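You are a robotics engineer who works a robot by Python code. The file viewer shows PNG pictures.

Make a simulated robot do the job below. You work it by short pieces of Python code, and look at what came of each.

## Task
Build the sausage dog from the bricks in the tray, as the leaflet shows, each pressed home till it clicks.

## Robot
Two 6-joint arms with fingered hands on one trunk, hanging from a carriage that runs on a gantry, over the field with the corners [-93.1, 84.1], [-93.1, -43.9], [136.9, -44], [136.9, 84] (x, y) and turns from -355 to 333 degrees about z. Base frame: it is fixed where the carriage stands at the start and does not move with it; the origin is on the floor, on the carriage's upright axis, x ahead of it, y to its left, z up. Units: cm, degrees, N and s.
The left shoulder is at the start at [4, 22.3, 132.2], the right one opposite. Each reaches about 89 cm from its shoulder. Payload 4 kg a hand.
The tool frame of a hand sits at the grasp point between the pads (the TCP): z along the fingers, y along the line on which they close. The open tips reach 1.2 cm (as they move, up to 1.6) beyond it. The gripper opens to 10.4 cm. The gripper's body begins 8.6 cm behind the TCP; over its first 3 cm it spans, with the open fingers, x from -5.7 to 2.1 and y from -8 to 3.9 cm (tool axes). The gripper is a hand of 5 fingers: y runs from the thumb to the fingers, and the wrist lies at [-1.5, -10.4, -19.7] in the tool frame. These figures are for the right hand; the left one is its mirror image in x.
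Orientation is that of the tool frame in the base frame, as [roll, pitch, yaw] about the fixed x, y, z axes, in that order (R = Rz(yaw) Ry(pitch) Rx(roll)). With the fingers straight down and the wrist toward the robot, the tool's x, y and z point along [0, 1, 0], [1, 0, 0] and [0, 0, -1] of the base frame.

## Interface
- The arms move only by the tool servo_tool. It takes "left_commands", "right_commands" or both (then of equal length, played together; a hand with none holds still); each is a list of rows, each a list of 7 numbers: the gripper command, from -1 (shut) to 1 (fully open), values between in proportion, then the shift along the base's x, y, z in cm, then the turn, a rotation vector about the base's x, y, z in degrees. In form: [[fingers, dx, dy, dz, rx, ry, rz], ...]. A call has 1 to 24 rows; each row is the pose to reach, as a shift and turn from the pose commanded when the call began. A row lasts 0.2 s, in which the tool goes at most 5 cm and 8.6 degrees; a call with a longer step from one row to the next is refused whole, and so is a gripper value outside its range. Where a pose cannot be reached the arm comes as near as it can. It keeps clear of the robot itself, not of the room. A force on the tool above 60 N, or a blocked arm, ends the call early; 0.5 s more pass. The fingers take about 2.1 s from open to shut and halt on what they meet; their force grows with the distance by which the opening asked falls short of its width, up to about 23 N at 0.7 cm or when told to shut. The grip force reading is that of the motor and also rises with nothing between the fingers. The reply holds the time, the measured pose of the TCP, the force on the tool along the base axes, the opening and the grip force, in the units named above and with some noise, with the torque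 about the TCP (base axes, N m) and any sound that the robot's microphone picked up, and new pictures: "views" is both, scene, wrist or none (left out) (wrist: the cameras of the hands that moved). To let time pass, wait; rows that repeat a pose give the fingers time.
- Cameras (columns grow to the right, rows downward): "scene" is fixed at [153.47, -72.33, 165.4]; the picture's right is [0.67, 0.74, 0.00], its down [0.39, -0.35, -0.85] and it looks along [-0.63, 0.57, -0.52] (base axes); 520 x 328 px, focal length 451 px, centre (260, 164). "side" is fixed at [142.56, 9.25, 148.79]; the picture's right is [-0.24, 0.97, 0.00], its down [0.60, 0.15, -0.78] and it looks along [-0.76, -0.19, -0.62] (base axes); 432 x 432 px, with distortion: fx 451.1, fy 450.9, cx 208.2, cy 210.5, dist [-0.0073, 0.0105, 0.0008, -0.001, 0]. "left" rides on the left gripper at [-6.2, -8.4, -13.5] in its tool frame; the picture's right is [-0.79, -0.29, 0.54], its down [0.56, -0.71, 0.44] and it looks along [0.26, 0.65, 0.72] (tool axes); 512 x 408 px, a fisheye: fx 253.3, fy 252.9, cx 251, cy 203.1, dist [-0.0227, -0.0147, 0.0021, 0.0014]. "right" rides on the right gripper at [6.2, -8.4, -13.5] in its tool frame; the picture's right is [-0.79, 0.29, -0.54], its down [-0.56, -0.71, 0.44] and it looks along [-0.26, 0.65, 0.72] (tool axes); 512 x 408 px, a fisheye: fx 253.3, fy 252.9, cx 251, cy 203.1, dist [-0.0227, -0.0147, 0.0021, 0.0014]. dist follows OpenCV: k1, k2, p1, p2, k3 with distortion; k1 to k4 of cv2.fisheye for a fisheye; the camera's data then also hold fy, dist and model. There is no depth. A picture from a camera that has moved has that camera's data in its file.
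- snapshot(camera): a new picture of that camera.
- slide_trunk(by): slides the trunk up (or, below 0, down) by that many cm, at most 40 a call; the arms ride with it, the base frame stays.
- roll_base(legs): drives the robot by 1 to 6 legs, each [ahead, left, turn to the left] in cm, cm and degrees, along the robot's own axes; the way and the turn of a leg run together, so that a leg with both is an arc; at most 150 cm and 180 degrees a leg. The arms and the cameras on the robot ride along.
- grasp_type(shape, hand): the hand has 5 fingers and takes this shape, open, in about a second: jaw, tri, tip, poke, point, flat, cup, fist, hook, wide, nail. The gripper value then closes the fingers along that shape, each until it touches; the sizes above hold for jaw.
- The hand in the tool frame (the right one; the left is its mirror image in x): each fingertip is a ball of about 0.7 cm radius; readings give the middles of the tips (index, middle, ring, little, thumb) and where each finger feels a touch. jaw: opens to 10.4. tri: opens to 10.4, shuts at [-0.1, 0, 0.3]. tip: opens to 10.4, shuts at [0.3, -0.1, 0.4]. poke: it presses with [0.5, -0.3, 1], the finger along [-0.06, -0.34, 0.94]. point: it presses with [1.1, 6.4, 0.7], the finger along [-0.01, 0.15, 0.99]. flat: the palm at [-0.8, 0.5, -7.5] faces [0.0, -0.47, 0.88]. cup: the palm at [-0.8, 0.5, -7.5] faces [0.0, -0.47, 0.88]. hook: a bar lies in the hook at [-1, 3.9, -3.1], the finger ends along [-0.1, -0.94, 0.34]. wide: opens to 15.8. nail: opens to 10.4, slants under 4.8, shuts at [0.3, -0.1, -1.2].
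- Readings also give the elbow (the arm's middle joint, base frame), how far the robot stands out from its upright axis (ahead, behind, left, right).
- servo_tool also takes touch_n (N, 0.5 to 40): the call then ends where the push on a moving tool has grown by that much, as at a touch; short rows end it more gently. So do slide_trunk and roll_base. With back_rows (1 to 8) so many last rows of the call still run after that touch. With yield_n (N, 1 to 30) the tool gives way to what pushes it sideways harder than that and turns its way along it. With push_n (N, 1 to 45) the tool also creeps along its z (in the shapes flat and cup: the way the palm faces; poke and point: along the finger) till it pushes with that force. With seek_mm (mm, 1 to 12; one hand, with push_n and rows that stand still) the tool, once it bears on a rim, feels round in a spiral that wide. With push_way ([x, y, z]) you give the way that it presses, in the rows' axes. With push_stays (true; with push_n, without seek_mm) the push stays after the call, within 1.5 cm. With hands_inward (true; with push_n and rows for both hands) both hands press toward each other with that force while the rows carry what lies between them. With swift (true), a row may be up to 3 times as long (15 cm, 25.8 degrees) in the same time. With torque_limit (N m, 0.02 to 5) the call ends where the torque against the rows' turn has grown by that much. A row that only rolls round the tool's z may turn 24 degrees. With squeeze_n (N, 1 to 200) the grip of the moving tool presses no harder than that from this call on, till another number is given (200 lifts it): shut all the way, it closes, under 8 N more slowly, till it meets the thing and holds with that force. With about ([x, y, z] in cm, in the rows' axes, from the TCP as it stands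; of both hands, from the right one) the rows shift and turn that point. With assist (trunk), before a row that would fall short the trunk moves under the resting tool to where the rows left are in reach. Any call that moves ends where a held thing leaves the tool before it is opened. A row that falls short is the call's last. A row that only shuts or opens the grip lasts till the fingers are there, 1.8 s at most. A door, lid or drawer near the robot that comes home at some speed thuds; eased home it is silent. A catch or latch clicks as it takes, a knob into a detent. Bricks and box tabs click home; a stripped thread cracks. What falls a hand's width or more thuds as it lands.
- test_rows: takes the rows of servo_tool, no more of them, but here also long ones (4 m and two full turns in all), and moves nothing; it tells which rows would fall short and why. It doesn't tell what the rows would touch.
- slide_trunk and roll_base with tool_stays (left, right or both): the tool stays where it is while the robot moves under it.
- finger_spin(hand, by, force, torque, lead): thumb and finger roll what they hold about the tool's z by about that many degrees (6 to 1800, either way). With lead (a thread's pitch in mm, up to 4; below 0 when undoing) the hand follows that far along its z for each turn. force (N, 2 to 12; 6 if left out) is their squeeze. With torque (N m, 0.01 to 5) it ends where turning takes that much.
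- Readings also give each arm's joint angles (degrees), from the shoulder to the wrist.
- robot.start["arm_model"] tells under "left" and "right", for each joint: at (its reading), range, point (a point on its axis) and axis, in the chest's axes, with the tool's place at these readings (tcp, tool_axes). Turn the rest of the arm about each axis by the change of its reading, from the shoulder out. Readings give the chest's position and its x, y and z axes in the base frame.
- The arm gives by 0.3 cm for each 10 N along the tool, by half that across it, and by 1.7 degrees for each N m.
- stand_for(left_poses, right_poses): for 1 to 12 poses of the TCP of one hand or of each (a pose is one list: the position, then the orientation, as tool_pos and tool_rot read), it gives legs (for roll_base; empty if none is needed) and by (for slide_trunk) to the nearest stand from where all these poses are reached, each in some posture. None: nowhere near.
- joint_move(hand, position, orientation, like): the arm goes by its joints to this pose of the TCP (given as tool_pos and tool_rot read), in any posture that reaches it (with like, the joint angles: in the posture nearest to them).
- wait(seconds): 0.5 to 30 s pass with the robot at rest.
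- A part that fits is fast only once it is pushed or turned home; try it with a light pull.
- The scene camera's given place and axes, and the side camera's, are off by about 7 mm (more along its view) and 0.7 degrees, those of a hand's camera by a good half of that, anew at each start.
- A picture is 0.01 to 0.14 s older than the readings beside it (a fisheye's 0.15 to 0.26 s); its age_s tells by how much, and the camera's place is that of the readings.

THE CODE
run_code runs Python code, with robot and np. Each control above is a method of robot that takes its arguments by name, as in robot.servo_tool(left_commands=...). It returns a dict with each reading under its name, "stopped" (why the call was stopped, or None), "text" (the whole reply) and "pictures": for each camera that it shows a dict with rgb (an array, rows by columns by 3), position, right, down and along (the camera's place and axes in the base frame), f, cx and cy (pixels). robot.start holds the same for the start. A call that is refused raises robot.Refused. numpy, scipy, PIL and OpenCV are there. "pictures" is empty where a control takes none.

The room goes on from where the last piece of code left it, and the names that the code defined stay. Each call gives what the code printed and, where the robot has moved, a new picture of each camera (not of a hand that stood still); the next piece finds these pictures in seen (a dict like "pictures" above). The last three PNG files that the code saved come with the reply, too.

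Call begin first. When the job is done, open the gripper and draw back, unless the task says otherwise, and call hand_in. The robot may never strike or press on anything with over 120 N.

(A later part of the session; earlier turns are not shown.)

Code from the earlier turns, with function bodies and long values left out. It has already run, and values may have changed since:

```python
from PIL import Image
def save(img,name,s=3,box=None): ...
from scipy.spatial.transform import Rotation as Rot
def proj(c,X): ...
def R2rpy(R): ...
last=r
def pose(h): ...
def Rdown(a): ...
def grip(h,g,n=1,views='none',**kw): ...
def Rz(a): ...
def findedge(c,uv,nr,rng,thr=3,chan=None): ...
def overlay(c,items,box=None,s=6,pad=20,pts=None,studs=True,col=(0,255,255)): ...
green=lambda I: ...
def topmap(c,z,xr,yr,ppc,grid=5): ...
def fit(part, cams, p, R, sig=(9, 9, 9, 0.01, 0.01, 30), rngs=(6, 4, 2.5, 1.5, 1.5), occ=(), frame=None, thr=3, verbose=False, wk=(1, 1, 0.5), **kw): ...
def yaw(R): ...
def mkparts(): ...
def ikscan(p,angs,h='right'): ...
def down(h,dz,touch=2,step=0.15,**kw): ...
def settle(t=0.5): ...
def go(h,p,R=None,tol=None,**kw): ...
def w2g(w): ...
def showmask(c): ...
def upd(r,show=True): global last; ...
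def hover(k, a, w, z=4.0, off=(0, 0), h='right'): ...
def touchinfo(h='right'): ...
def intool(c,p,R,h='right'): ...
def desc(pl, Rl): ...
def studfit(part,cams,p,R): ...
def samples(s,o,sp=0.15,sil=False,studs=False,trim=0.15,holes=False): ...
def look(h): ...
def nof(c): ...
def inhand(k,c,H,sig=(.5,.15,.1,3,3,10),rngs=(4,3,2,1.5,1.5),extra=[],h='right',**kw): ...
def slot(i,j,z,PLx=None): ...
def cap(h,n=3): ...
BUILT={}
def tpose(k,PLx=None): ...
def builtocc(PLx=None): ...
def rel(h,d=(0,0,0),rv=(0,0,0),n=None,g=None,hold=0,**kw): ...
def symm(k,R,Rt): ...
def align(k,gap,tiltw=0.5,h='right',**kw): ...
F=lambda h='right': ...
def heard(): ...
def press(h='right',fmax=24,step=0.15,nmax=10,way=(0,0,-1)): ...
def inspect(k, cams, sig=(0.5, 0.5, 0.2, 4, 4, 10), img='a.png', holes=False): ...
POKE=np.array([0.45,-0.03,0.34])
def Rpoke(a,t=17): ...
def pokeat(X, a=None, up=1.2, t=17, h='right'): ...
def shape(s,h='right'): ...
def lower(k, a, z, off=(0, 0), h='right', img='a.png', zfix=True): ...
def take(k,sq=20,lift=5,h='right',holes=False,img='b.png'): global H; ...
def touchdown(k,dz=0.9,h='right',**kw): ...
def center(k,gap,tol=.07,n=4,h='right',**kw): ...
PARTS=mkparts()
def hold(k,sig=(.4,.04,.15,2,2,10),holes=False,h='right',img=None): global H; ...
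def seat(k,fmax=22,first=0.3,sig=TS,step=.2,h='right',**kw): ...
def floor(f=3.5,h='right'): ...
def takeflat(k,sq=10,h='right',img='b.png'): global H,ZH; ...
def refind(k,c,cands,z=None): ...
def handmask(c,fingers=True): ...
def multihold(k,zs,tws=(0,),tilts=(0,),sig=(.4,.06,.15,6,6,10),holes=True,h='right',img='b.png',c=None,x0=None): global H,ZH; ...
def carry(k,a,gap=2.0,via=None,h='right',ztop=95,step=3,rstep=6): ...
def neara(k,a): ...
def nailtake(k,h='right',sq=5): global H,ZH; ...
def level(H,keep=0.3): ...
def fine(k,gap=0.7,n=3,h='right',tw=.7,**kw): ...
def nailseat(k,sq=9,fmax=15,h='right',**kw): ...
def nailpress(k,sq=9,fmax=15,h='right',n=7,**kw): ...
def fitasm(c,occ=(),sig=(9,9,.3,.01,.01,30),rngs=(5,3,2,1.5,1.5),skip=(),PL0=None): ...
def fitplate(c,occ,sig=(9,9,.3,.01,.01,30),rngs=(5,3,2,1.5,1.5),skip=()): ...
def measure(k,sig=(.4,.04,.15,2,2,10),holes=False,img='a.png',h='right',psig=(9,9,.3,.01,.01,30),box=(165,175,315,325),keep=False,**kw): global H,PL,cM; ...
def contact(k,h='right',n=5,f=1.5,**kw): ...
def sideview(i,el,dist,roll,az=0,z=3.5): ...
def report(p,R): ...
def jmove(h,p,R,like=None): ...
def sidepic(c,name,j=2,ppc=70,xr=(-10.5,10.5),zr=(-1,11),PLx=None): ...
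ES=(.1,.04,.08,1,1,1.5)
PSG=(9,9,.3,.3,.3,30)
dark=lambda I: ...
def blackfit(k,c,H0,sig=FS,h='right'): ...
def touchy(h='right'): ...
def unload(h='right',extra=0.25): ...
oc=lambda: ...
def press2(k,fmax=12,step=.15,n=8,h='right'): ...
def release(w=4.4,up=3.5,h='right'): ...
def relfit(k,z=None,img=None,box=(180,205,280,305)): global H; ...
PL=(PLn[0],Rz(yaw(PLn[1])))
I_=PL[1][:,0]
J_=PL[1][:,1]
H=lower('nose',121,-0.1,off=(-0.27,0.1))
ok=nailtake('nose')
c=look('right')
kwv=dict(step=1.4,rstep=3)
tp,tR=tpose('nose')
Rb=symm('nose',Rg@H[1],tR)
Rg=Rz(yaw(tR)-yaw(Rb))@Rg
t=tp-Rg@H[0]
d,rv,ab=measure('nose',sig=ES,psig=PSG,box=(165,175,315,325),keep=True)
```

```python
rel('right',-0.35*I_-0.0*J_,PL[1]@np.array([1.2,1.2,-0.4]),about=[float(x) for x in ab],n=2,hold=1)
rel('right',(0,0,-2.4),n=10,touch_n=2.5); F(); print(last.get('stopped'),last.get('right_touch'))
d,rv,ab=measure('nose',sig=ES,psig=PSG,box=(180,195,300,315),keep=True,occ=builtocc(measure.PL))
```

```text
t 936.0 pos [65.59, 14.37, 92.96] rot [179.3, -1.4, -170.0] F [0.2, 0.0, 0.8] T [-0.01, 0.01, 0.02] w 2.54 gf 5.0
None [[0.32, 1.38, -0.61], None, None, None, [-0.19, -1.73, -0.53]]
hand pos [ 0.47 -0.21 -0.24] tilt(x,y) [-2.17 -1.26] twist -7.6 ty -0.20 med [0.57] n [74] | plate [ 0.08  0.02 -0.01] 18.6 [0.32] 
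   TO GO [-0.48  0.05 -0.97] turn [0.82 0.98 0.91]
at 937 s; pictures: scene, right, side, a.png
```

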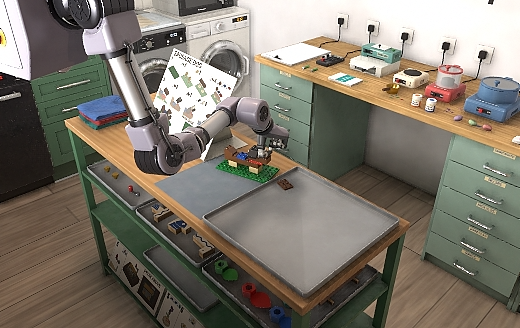

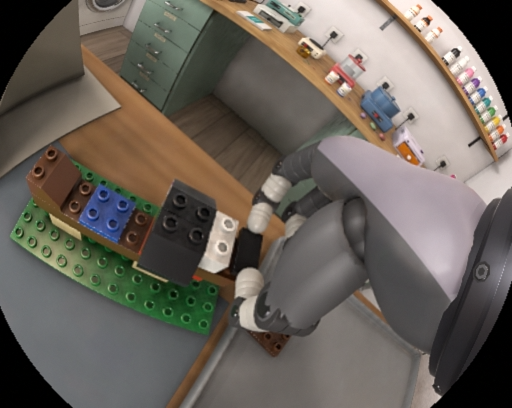

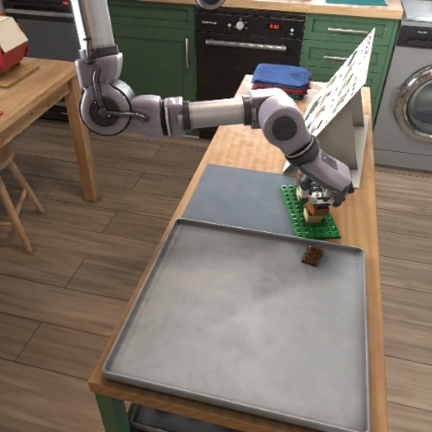

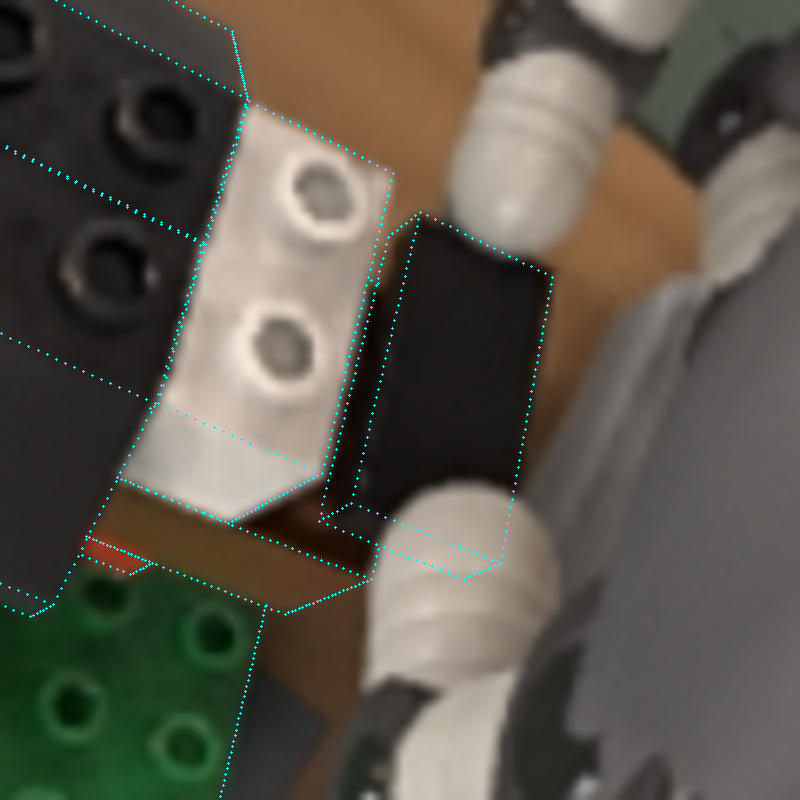

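```python
def togo(k,img=None,box=(190,205,290,305),gam=1.0):
    c=look('right'); q,Q=c['right_pose']; p,R=q+Q@H[0],Q@H[1]
    PLc=fitasm(c,[(PARTS[k],p,R)],PSG); tp,tR=tpose(k,PLc); R=symm(k,R,tR)
    rv=np.degrees(Rot.from_matrix(tR@R.T).as_rotvec()); d=tp-p
    f=last.get('right_mean force',last['right_ft_force'])
    print('togo',d@PLc[1],'turn',rv@PLc[1],fit.med,'F',np.round(f,1),last.get('right_touch'))
    if img:
        cc=dict(c); cc['rgb']=(255*(c['rgb']/255.)**gam).astype(np.uint8)
        save(overlay(cc,[(PARTS[k],p,R)]+builtocc(PLc),box=box,s=8,studs=False),img,1)
    togo.PL=PLc; togo.c=c
    return d,rv,p-q
d,rv,ab=togo('nose')
rel('right',-0.25*I_+[0,0,-0.2],n=2,hold=3); d,rv,ab=togo('nose')
for i in range(3):
    rel('right',-0.12*I_,n=1,hold=3); d,rv,ab=togo('nose',img='a.png',gam=.65)
```

```text
togo [-0.54  0.03 -0.96] turn [ 1.14  0.5  -0.16] [0.32] F [-0.1  0.2  0.1] [[0.3, 1.42, -0.65], None, None, None, [-0.21, -1.72, -0.63]]
togo [-0.35  0.12 -0.81] turn [ 1.12  0.47 -0.21] [0.31] F [ 0.2  0.3 -0. ] [[0.29, 1.36, -0.6], None, None, None, [-0.19, -1.74, -0.58]]
togo [-0.3   0.03 -0.81] turn [ 1.11  0.48 -0.2 ] [0.33] F [ 0.  -0.1  0.1] [[0.3, 1.41, -0.6], None, None, None, [-0.2, -1.73, -0.64]]
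togo [-0.16 -0.01 -0.8 ] turn [ 1.15  0.47 -0.17] [0.32] F [-0.6 -0.3  0.2] [[0.33, 1.39, -0.65], None, None, None, [-0.23, -1.65, -0.66]]
togo [-0.07  0.03 -0.79] turn [ 1.17  0.45 -0.17] [0.32] F [0.  0.1 0.1] [[0.3, 1.3, -0.53], None, None, None, [-0.26, -1.73, -0.61]]
at 943 s; pictures: scene, right, side, a.png
```

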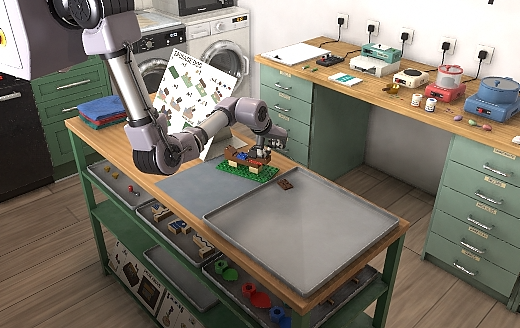

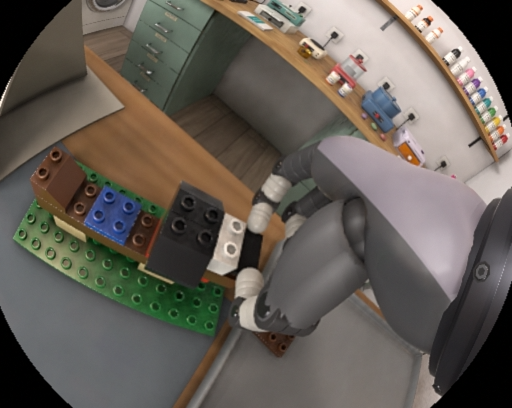

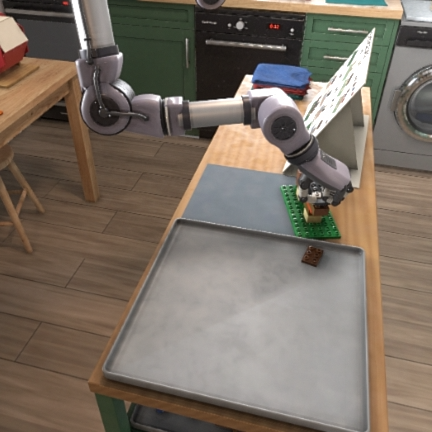

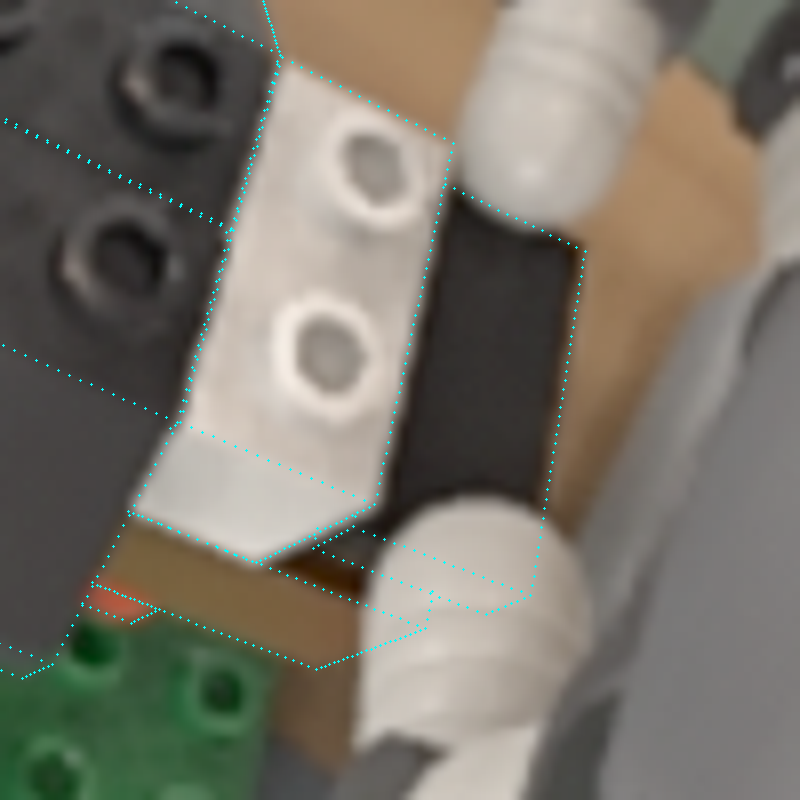

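```python
rel('right',-0.10*I_,PL[1]@np.array([0.6,0.3,0]),about=[float(x) for x in ab],n=1,hold=3); d,rv,ab=togo('nose')
rel('right',-0.06*I_+[0,0,-0.15],n=1,hold=3); d,rv,ab=togo('nose',img='a.png',gam=.65)
print(togo.PL[0]-PL[0],yaw(togo.PL[1]))
```

```text
togo [-0.05 -0.02 -0.65] turn [ 0.41  0.07 -0.15] [0.33] F [ 0.1 -0.2 -0.2] [[0.25, 1.44, -0.57], None, None, None, [-0.18, -1.73, -0.55]]
togo [-0.04 -0.01 -0.55] turn [ 0.43  0.1  -0.12] [0.33] F [-0.  -0.1  0.3] [[0.3, 1.45, -0.6], None, None, None, [-0.22, -1.73, -0.55]]
[-0.   -0.12 -0.04] 18.60727881781006
at 946 s; pictures: scene, side, a.png
```

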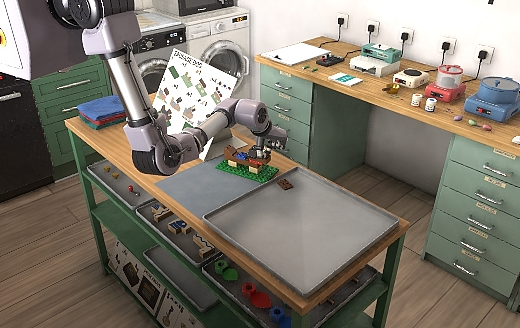

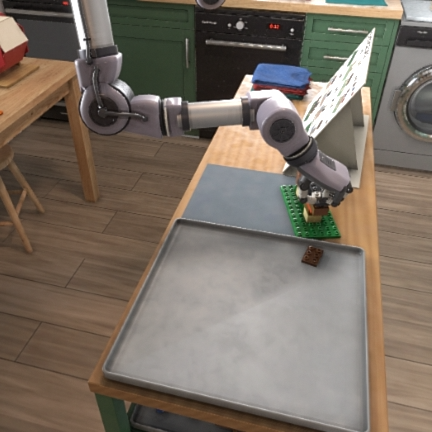

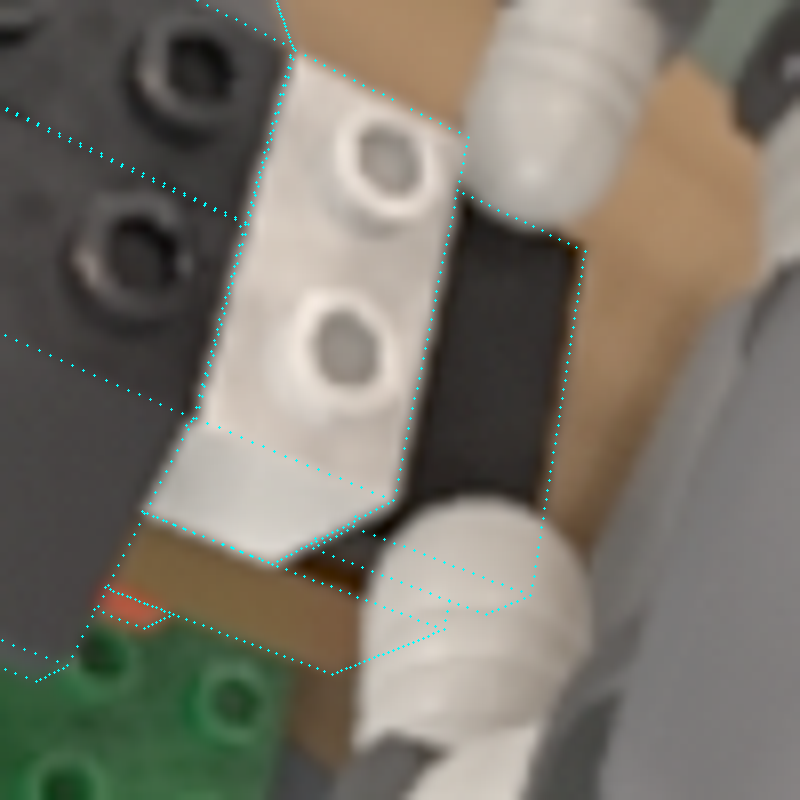

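```python
for i in range(4):
    rel('right',[0,0,-0.12],n=2,hold=3); ck=heard()
    if last['right_mean force'][2]>1.3: break
d,rv,ab=togo('nose')
grip('right',-1,2,squeeze_n=9); F()
d,rv,ab=togo('nose')
ck=False
for i in range(5):
    f=np.array(last.get('right_mean force',[0,0,0])); lat=np.clip(f[:2]*0.02,-.04,.04)*(np.abs(f[:2])>.7)
    rel('right',[lat[0],lat[1],-0.12],n=2,hold=3); ck=heard(); fz=last['right_mean force'][2]
    d,rv,ab=togo('nose',img='a.png',gam=.65,box=(130,175,290,335))
    if ck or fz>6.5 or last.get('stopped'): break
print('click',ck)
```

```text
togo [-0.03 -0.02 -0.24] turn [ 0.4   0.11 -0.19] [0.31] F [0.  0.1 0.3] [[0.32, 1.26, -0.75], None, None, None, [-0.03, -1.67, -0.59]]
   t 952.0 pos [64.99, 14.04, 92.29] rot [178.6, -2.0, -170.0] F [-0.2, -0.4, 1.1] T [-0.02, 0.04, -0.04] w 2.6 gf 8.9
togo [-0.03 -0.01 -0.23] turn [ 0.36  0.1  -0.2 ] [0.34] F [-0.1 -0.2  0.8] [[0.37, 1.41, -0.69], None, None, None, [-0.09, -1.8, -0.6]]
togo [-0.05 -0.   -0.12] turn [0.32 0.04 0.28] [0.35] F [-0.7 -0.3  2.7] [[0.32, 1.35, -0.67], None, None, None, [-0.11, -1.75, -0.56]]
togo [-0.04 -0.01 -0.09] turn [0.36 0.12 0.31] [0.35] F [ 1.  -0.1  3. ] [[0.19, 1.44, -0.64], None, None, None, [-0.09, -1.69, -0.65]]
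togo [-0.03 -0.01 -0.01] turn [0.31 0.18 0.31] [0.32] F [ 1.5 -0.1  4.6] [[0.33, 1.44, -0.69], None, None, None, [-0.15, -1.71, -0.62]]
togo [-0.04  0.04  0.01] turn [0.3  0.15 0.3 ] [0.35] F [0.8 0.3 3.8] [[0.43, 1.45, -0.63], None, None, None, [-0.15, -1.75, -0.55]]
togo [-0.06  0.05  0.13] turn [0.3  0.11 0.28] [0.36] F [-1.  -0.7  5.1] [[0.43, 1.43, -0.63], None, None, None, [-0.22, -1.57, -0.66]]
click False
at 961 s; pictures: scene, right, side, a.png
```

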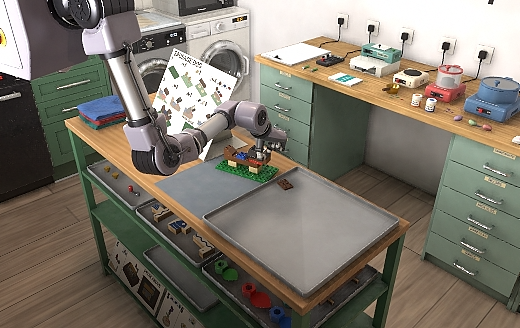

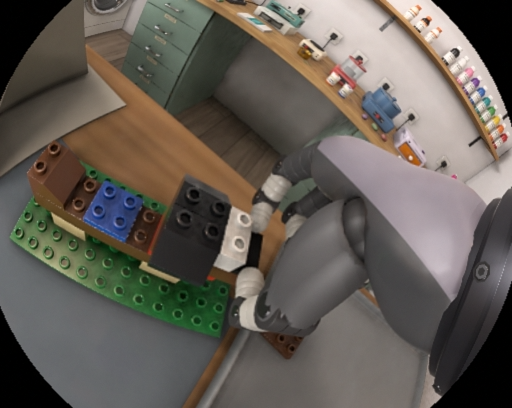

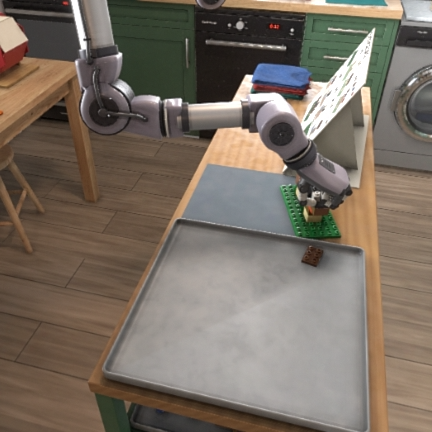

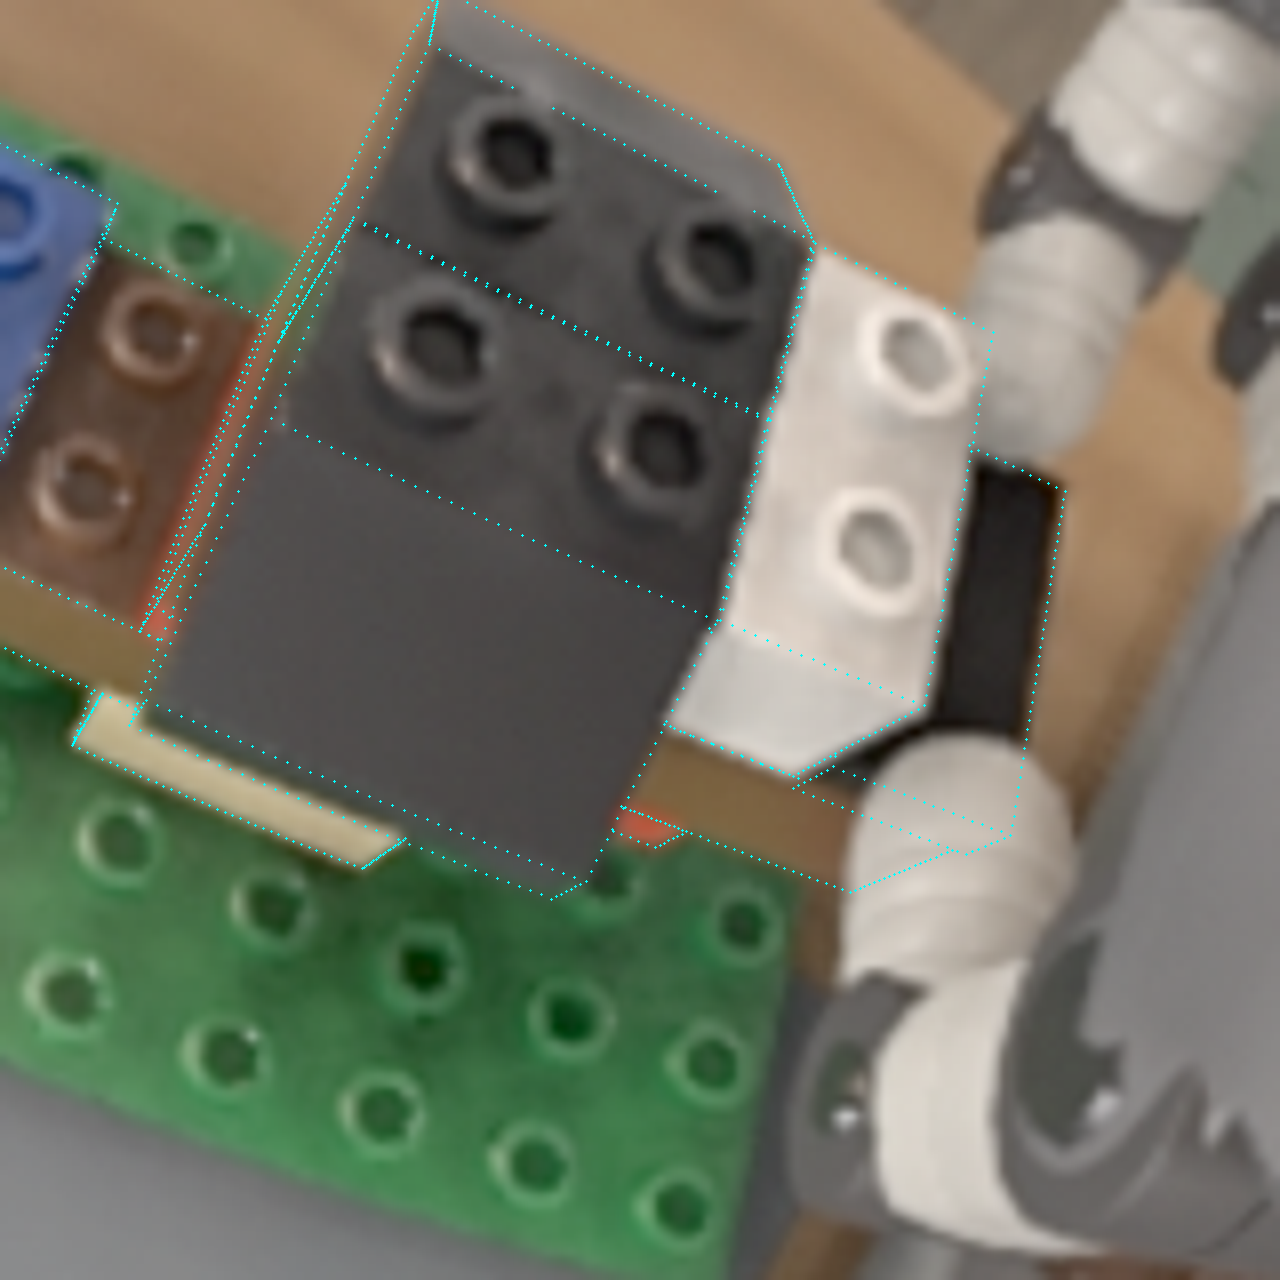

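```python
ck=False
for i in range(4):
    f=np.array(last.get('right_mean force',[0,0,0])); lat=np.clip(f[:2]*0.02,-.04,.04)*(np.abs(f[:2])>.7)
    rel('right',[lat[0],lat[1],-0.10],n=2,hold=3); ck=heard(); fz=last['right_mean force'][2]
    d,rv,ab=togo('nose',img='a.png',gam=.65,box=(160,195,290,325))
    if ck or fz>7.5 or last.get('stopped'): break
print('click',ck)
```

```text
>> 962.2 heard: click, pop
togo [-0.18  0.02  0.25] turn [0.24 0.03 0.24] [0.35] F [-0.1 -0.4  6.1] [[0.48, 1.39, -0.55], None, None, None, [-0.07, -1.63, -0.7]]
click True
at 963 s; pictures: scene, side, a.png
```

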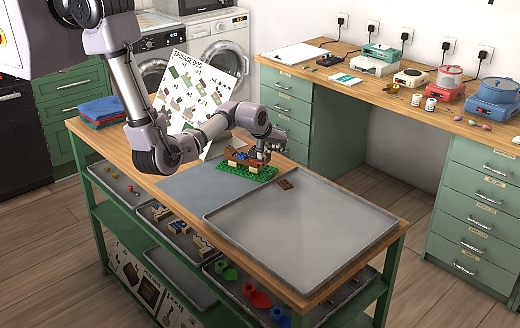

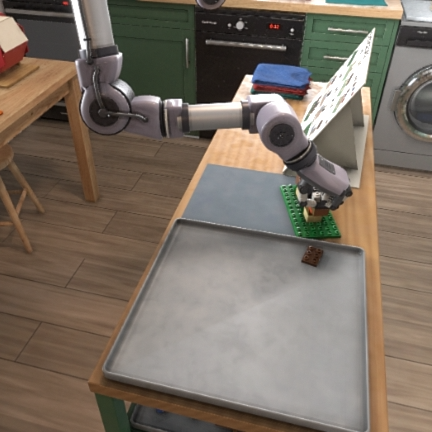

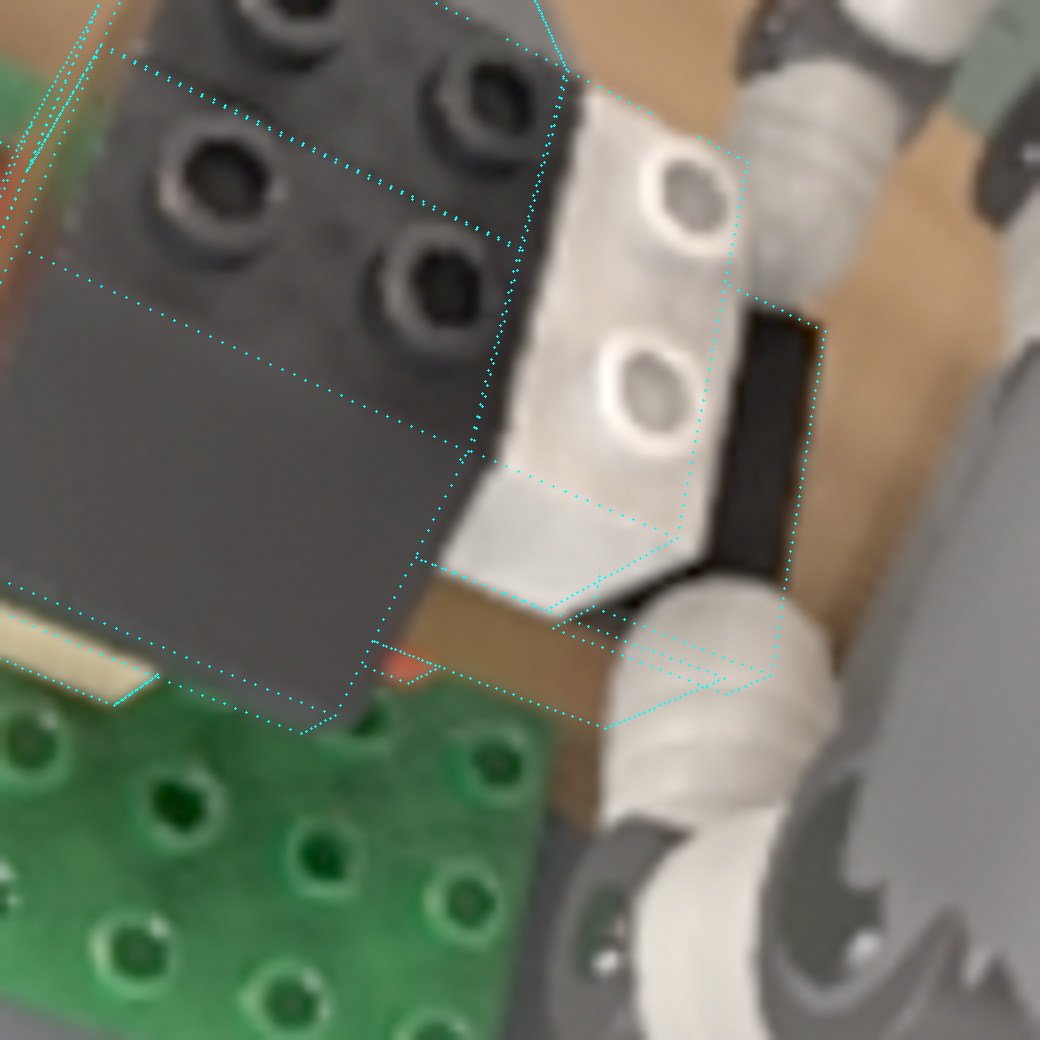

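```python
for i in range(4):
    rel('right',[0,0,0.11],n=2,hold=3); ck=heard(); fz=last['right_mean force'][2]
    d,rv,ab=togo('nose',img='a.png',gam=.65,box=(110,165,290,345))
    if fz<0.6: break
```

```text
togo [-0.18  0.01  0.24] turn [0.36 0.07 0.3 ] [0.34] F [1.  0.2 4.6] [[0.49, 1.43, -0.59], None, None, None, [-0.12, -1.72, -0.7]]
togo [-0.09 -0.    0.24] turn [0.53 0.46 0.39] [0.55] F [0.8 0.6 2.6] [[0.39, 1.36, -0.6], None, None, None, [-0.09, -1.64, -0.78]]
togo [-0.08 -0.01  0.22] turn [0.57 0.53 0.35] [0.55] F [-0.1 -0.1  0.4] [[0.41, 1.42, -0.62], None, None, None, [-0.08, -1.63, -0.62]]
togo [-0.2   0.    0.18] turn [ 0.78  0.06 -0.12] [0.37] F [ 0.2  0.  -0.7] [[0.3, 1.34, -0.61], None, None, None, [-0.18, -1.68, -0.53]]
at 970 s; pictures: scene, side, a.png
```

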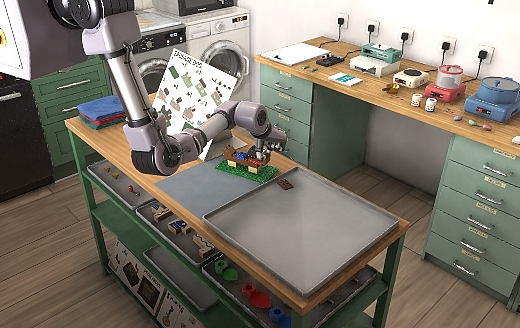

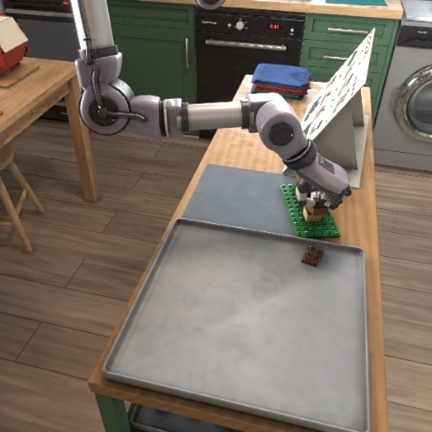

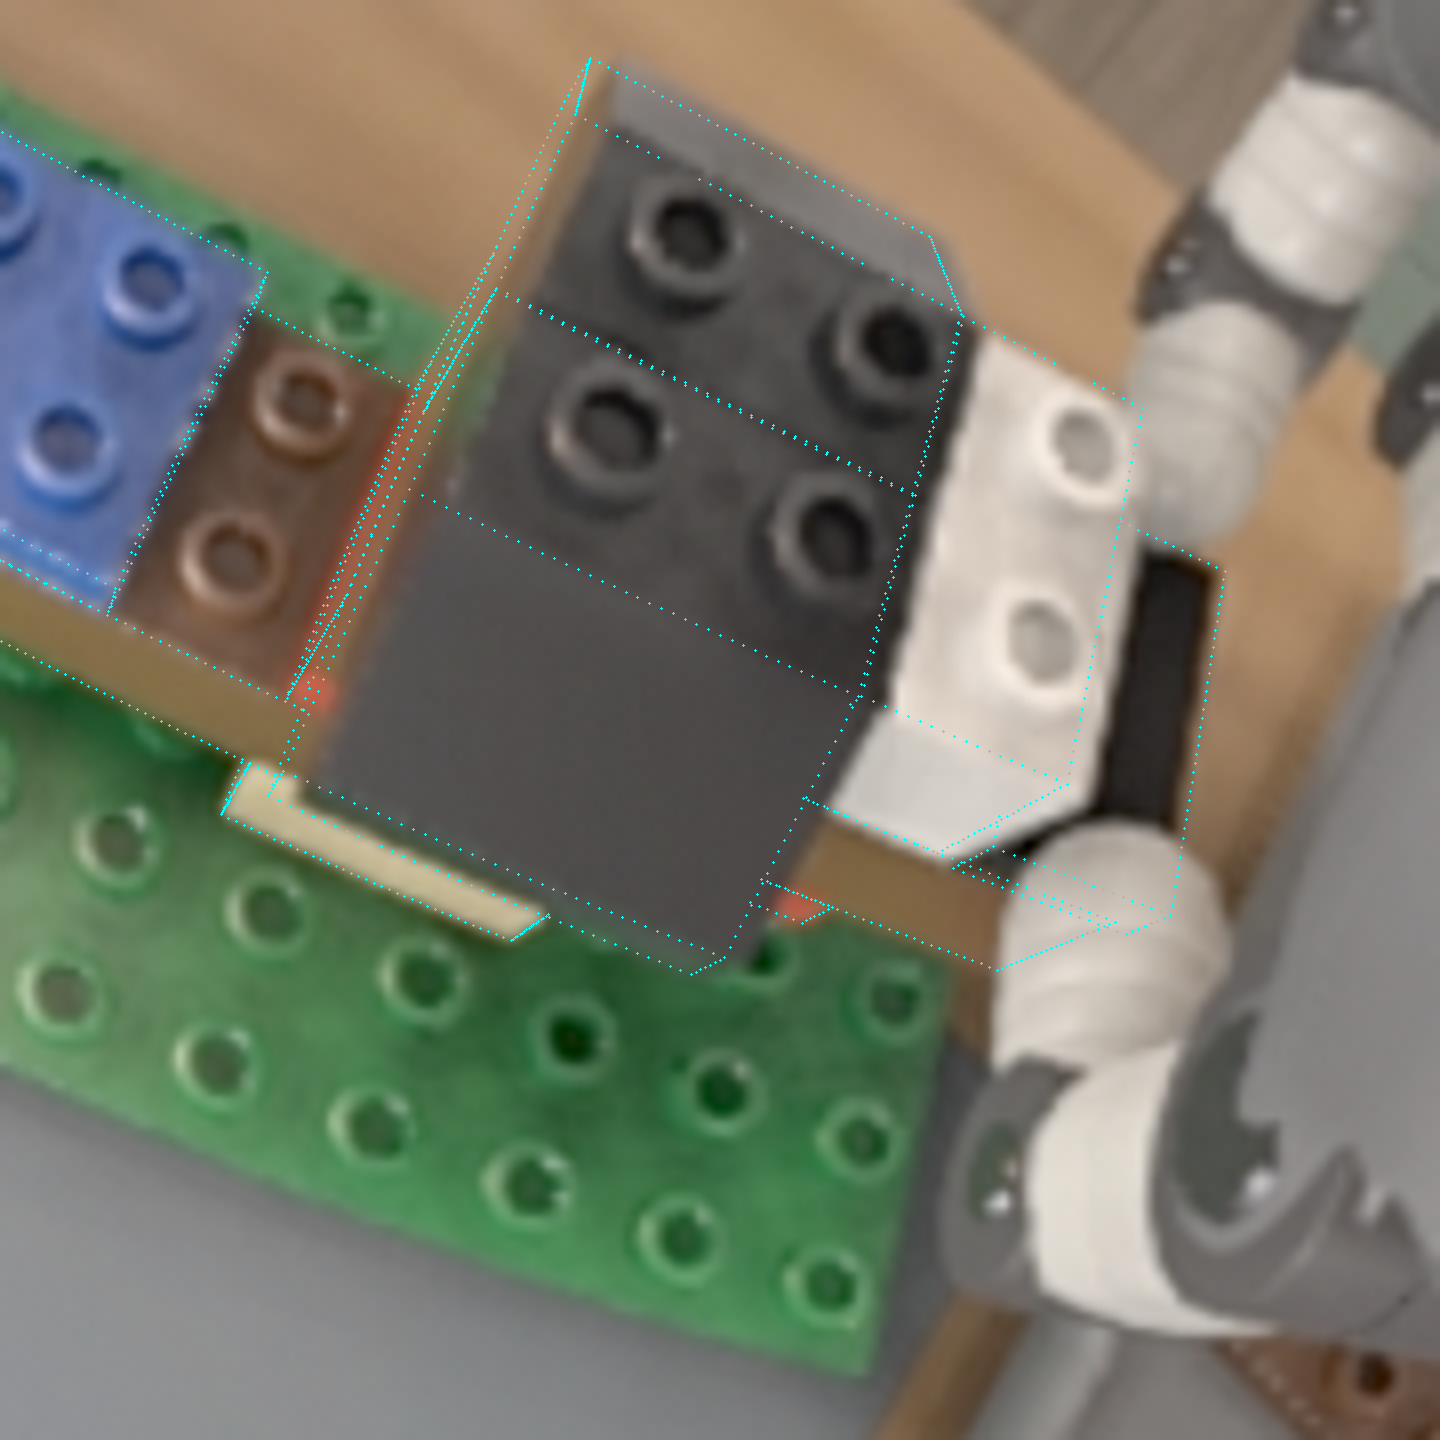

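```python
grip('right',w2g(4.2),2); F(); touchinfo()
rel('right',0.5*I_+[0,0,0.3],n=2); rel('right',(0,0,6),n=8); F(); heard()
BUILT['nose']=1
grp=('red','head','ear1','ear2','white','nose')
def lean(c,img='a.png'):
    PLc=fitasm(c,(),PSG,skip=grp)
    print('plate',PLc[0],round(yaw(PLc[1]),2),fit.med)
    for k in ('ear1','ear2','white'):
        tp,tR=tpose(k,PLc); occ=[(PARTS[n],*tpose(n,PLc)) for n in BUILT if n!=k]
        p,R=fit(PARTS[k],[nof(c)],tp,tR,sig=(.5,.01,.01,.01,.01,.01),frame=PLc[1],occ=occ,rngs=(4,3,2,1.5),holes=True)
        print('  ',k,(p-tp)@PLc[1],fit.med,fit.n)
    if img: save(overlay(c,builtocc(PLc)[::-1],s=900,pad=75,studs=False),img,1)
    return PLc
c=look('right'); PLn=lean(c)
```

```text
t 971.1 pos [64.97, 14.02, 91.86] rot [178.6, -1.9, -170.0] F [-0.8, -0.2, -0.2] T [-0.01, -0.01, -0.01] w 4.05 gf 0.1
  tips [[0.84, 2.63, -1.13], [-1.04, -0.45, -4.75], [-2.49, -0.68, -5.57], [-4.21, -0.89, -6.26], [0.16, -2.86, -1.29]] touch None
   t 973.9 pos [65.39, 14.15, 98.01] rot [178.6, -1.9, -170.0] F [0.0, 0.5, -0.3] T [0.01, 0.02, 0.01] w 4.02 gf 0.1
plate [57.59 11.34 85.31] 18.47 [0.26]
   ear1 [-0.05  0.    0.  ] [0.29] [163]
   ear2 [0.25 0.   0.  ] [0.53] [143]
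   white [ 0.22 -0.   -0.  ] [0.16] [121]
at 974 s; pictures: scene, right, side, a.png
```

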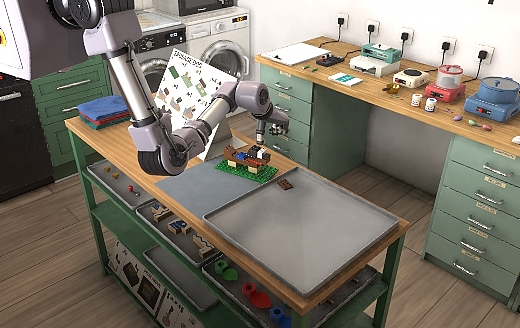

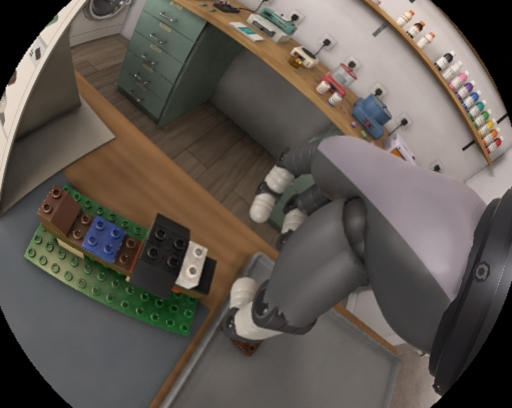

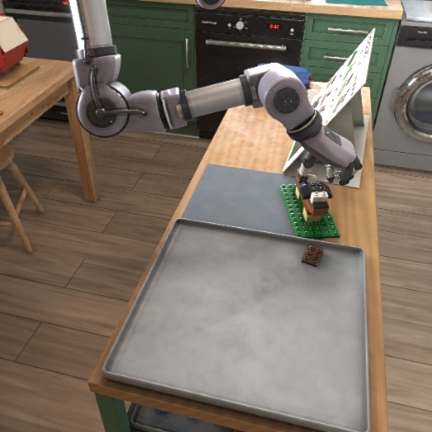

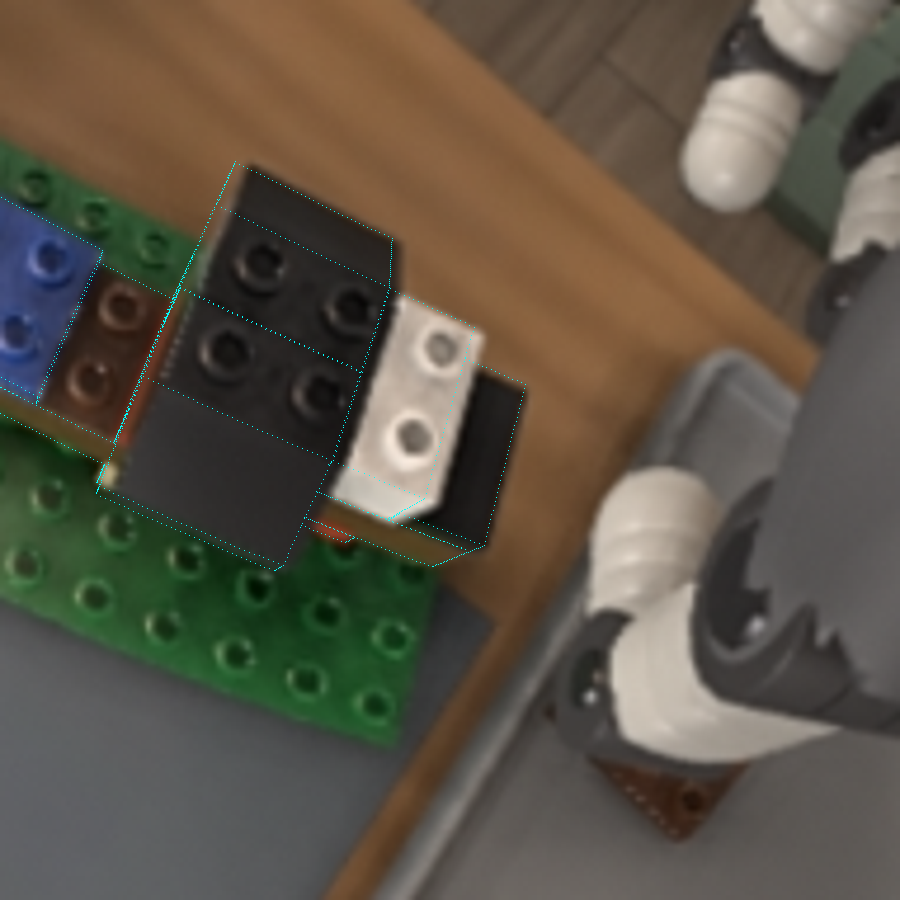

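```python
PL=(PLn[0],Rz(yaw(PLn[1]))); I_=PL[1][:,0]; J_=PL[1][:,1]
q,Q=pose('right'); go('right',np.array([q[0],q[1],101.]),Rdown(105),step=1.5)
shape('poke'); F(); touchinfo()
X=slot(8.1,3,8.32+0.08)
c=pokeat(X,up=1.6)
c=look('right'); q,Q=c['right_pose']
save(overlay(c,builtocc()[::-1],box=(130,150,330,350),s=4.5,studs=False,pts=proj(c,np.array([q+Q@POKE,X,X+[0,0,.7]]))),'a.png',1)
print(c['right_tips'])
```

```text
t 977.4 pos [65.35, 14.13, 101.26] rot [179.9, 0.4, -165.4] F [0.5, -0.1, 0.7] T [0.05, 0.01, -0.03] w 0.0 gf 0.0
  tips [[0.57, 0.32, 0.39], [-1.08, -0.31, -4.2], [-2.63, -0.7, -5.01], [-4.17, -0.85, -5.55], [1.11, -0.04, -3.83]] touch None
plate [57.58 11.33 85.39] 18.48 [0.33] [992] moved [-0.   -0.02  0.08]
ball to point [ 0.09 -0.03 -2.22]
[[ 0.51  0.03  0.37]
 [-1.05 -0.33 -4.67]
 [-2.56 -0.73 -5.47]
 [-4.23 -1.01 -6.18]
 [ 0.61 -0.3  -4.11]]
at 981 s; pictures: scene, right, side, a.png
```

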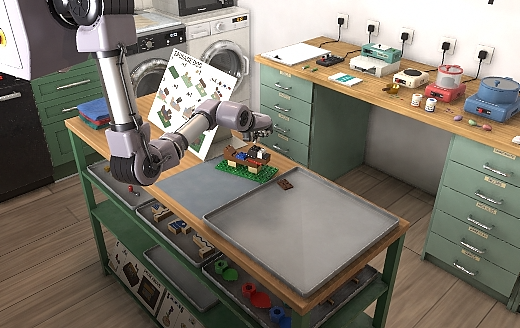

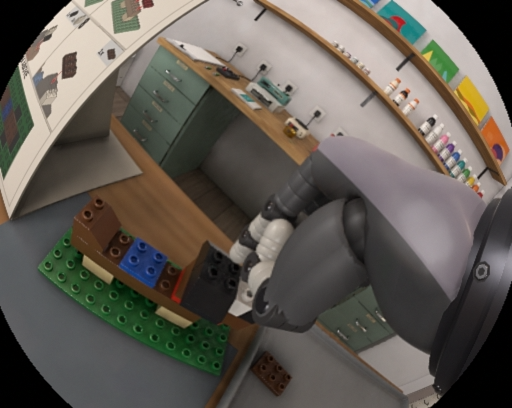

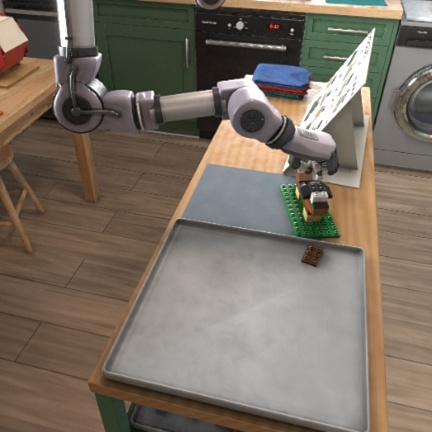

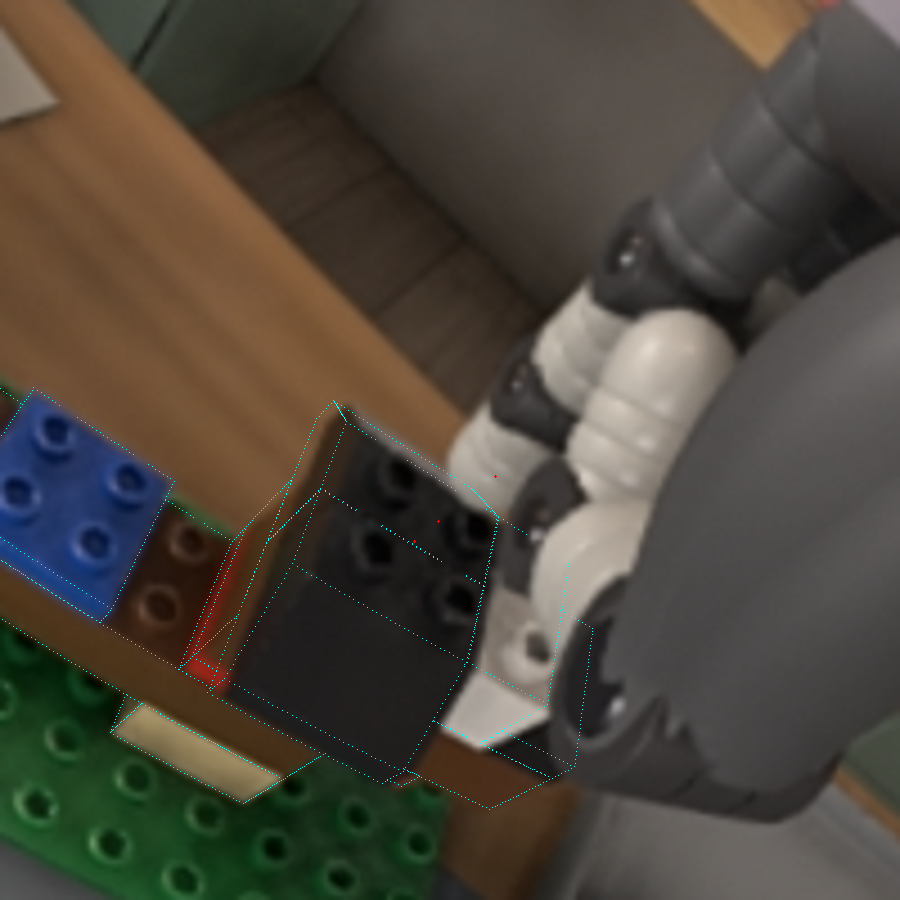

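```python
rel('right',(0,0,-2.0),n=14,touch_n=2.5); F(); print(last.get('stopped')); heard(); touchinfo()
ck=False
for i in range(10):
    f=np.array(last.get('right_mean force',[0,0,0])); lat=np.clip(f[:2]*0.02,-.04,.04)*(np.abs(f[:2])>.9)
    rel('right',[lat[0],lat[1],-0.14],n=2,hold=2); ck=heard(); F()
    if ck or last['right_mean force'][2]>17 or last.get('stopped'): break
print('click',ck); touchinfo()
c=look('right'); lean(c)
```

```text
t 984.1 pos [61.29, 12.47, 95.06] rot [163.1, -0.2, -161.3] F [1.3, -0.6, 1.9] T [0.02, -0.01, 0.02] w 0.0 gf 0.0
None
  tips [[0.51, 0.03, 0.37], [-1.05, -0.33, -4.67], [-2.56, -0.73, -5.47], [-4.23, -1.01, -6.18], [0.61, -0.3, -4.11]] touch [[0.91, -0.2, 0.67], None, None, None, None]
   t 985.2 pos [61.3, 12.51, 95.02] rot [163.0, -0.3, -161.3] F [0.4, -0.6, 3.4] T [-0.01, 0.01, -0.04] w 0.0 gf 0.1
   t 986.1 pos [61.32, 12.6, 94.96] rot [162.6, -0.4, -161.3] F [-0.1, -1.6, 8.2] T [-0.01, 0.09, 0.01] w 0.0 gf 0.2
   t 987.0 pos [61.32, 12.58, 94.94] rot [162.5, -0.4, -161.3] F [0.1, -2.2, 10.7] T [0.0, 0.17, 0.01] w 0.0 gf 0.1
   t 987.9 pos [61.21, 12.67, 95.0] rot [162.6, -0.5, -161.3] F [-0.5, -1.5, 13.2] T [-0.01, 0.11, 0.04] w 0.0 gf 0.0
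   t 988.8 pos [61.15, 12.71, 94.81] rot [162.4, -0.6, -161.2] F [-1.2, -2.6, 14.0] T [0.0, 0.16, 0.05] w 0.0 gf 0.0
   t 990.1 pos [61.18, 12.66, 94.82] rot [162.3, -0.6, -161.2] F [-2.4, -1.4, 15.6] T [0.02, 0.21, 0.03] w 0.0 gf 0.0
click False
  tips [[0.5, 0.06, 0.28], [-1.05, -0.33, -4.67], [-2.56, -0.73, -5.47], [-4.23, -1.01, -6.18], [0.61, -0.3, -4.11]] touch [[1.0, 0.2, 0.9], None, None, None, None]
  >> 990.7 heard: click
plate [57.45 11.64 85.22] 18.53 [0.28]
   ear1 [ 0.04 -0.   -0.  ] [0.58] [153]
   ear2 [ 0.05 -0.   -0.  ] [0.5] [101]
   white [-0.28 -0.   -0.  ] [0.66] [21]
at 991 s; pictures: scene, right, side, a.png
```

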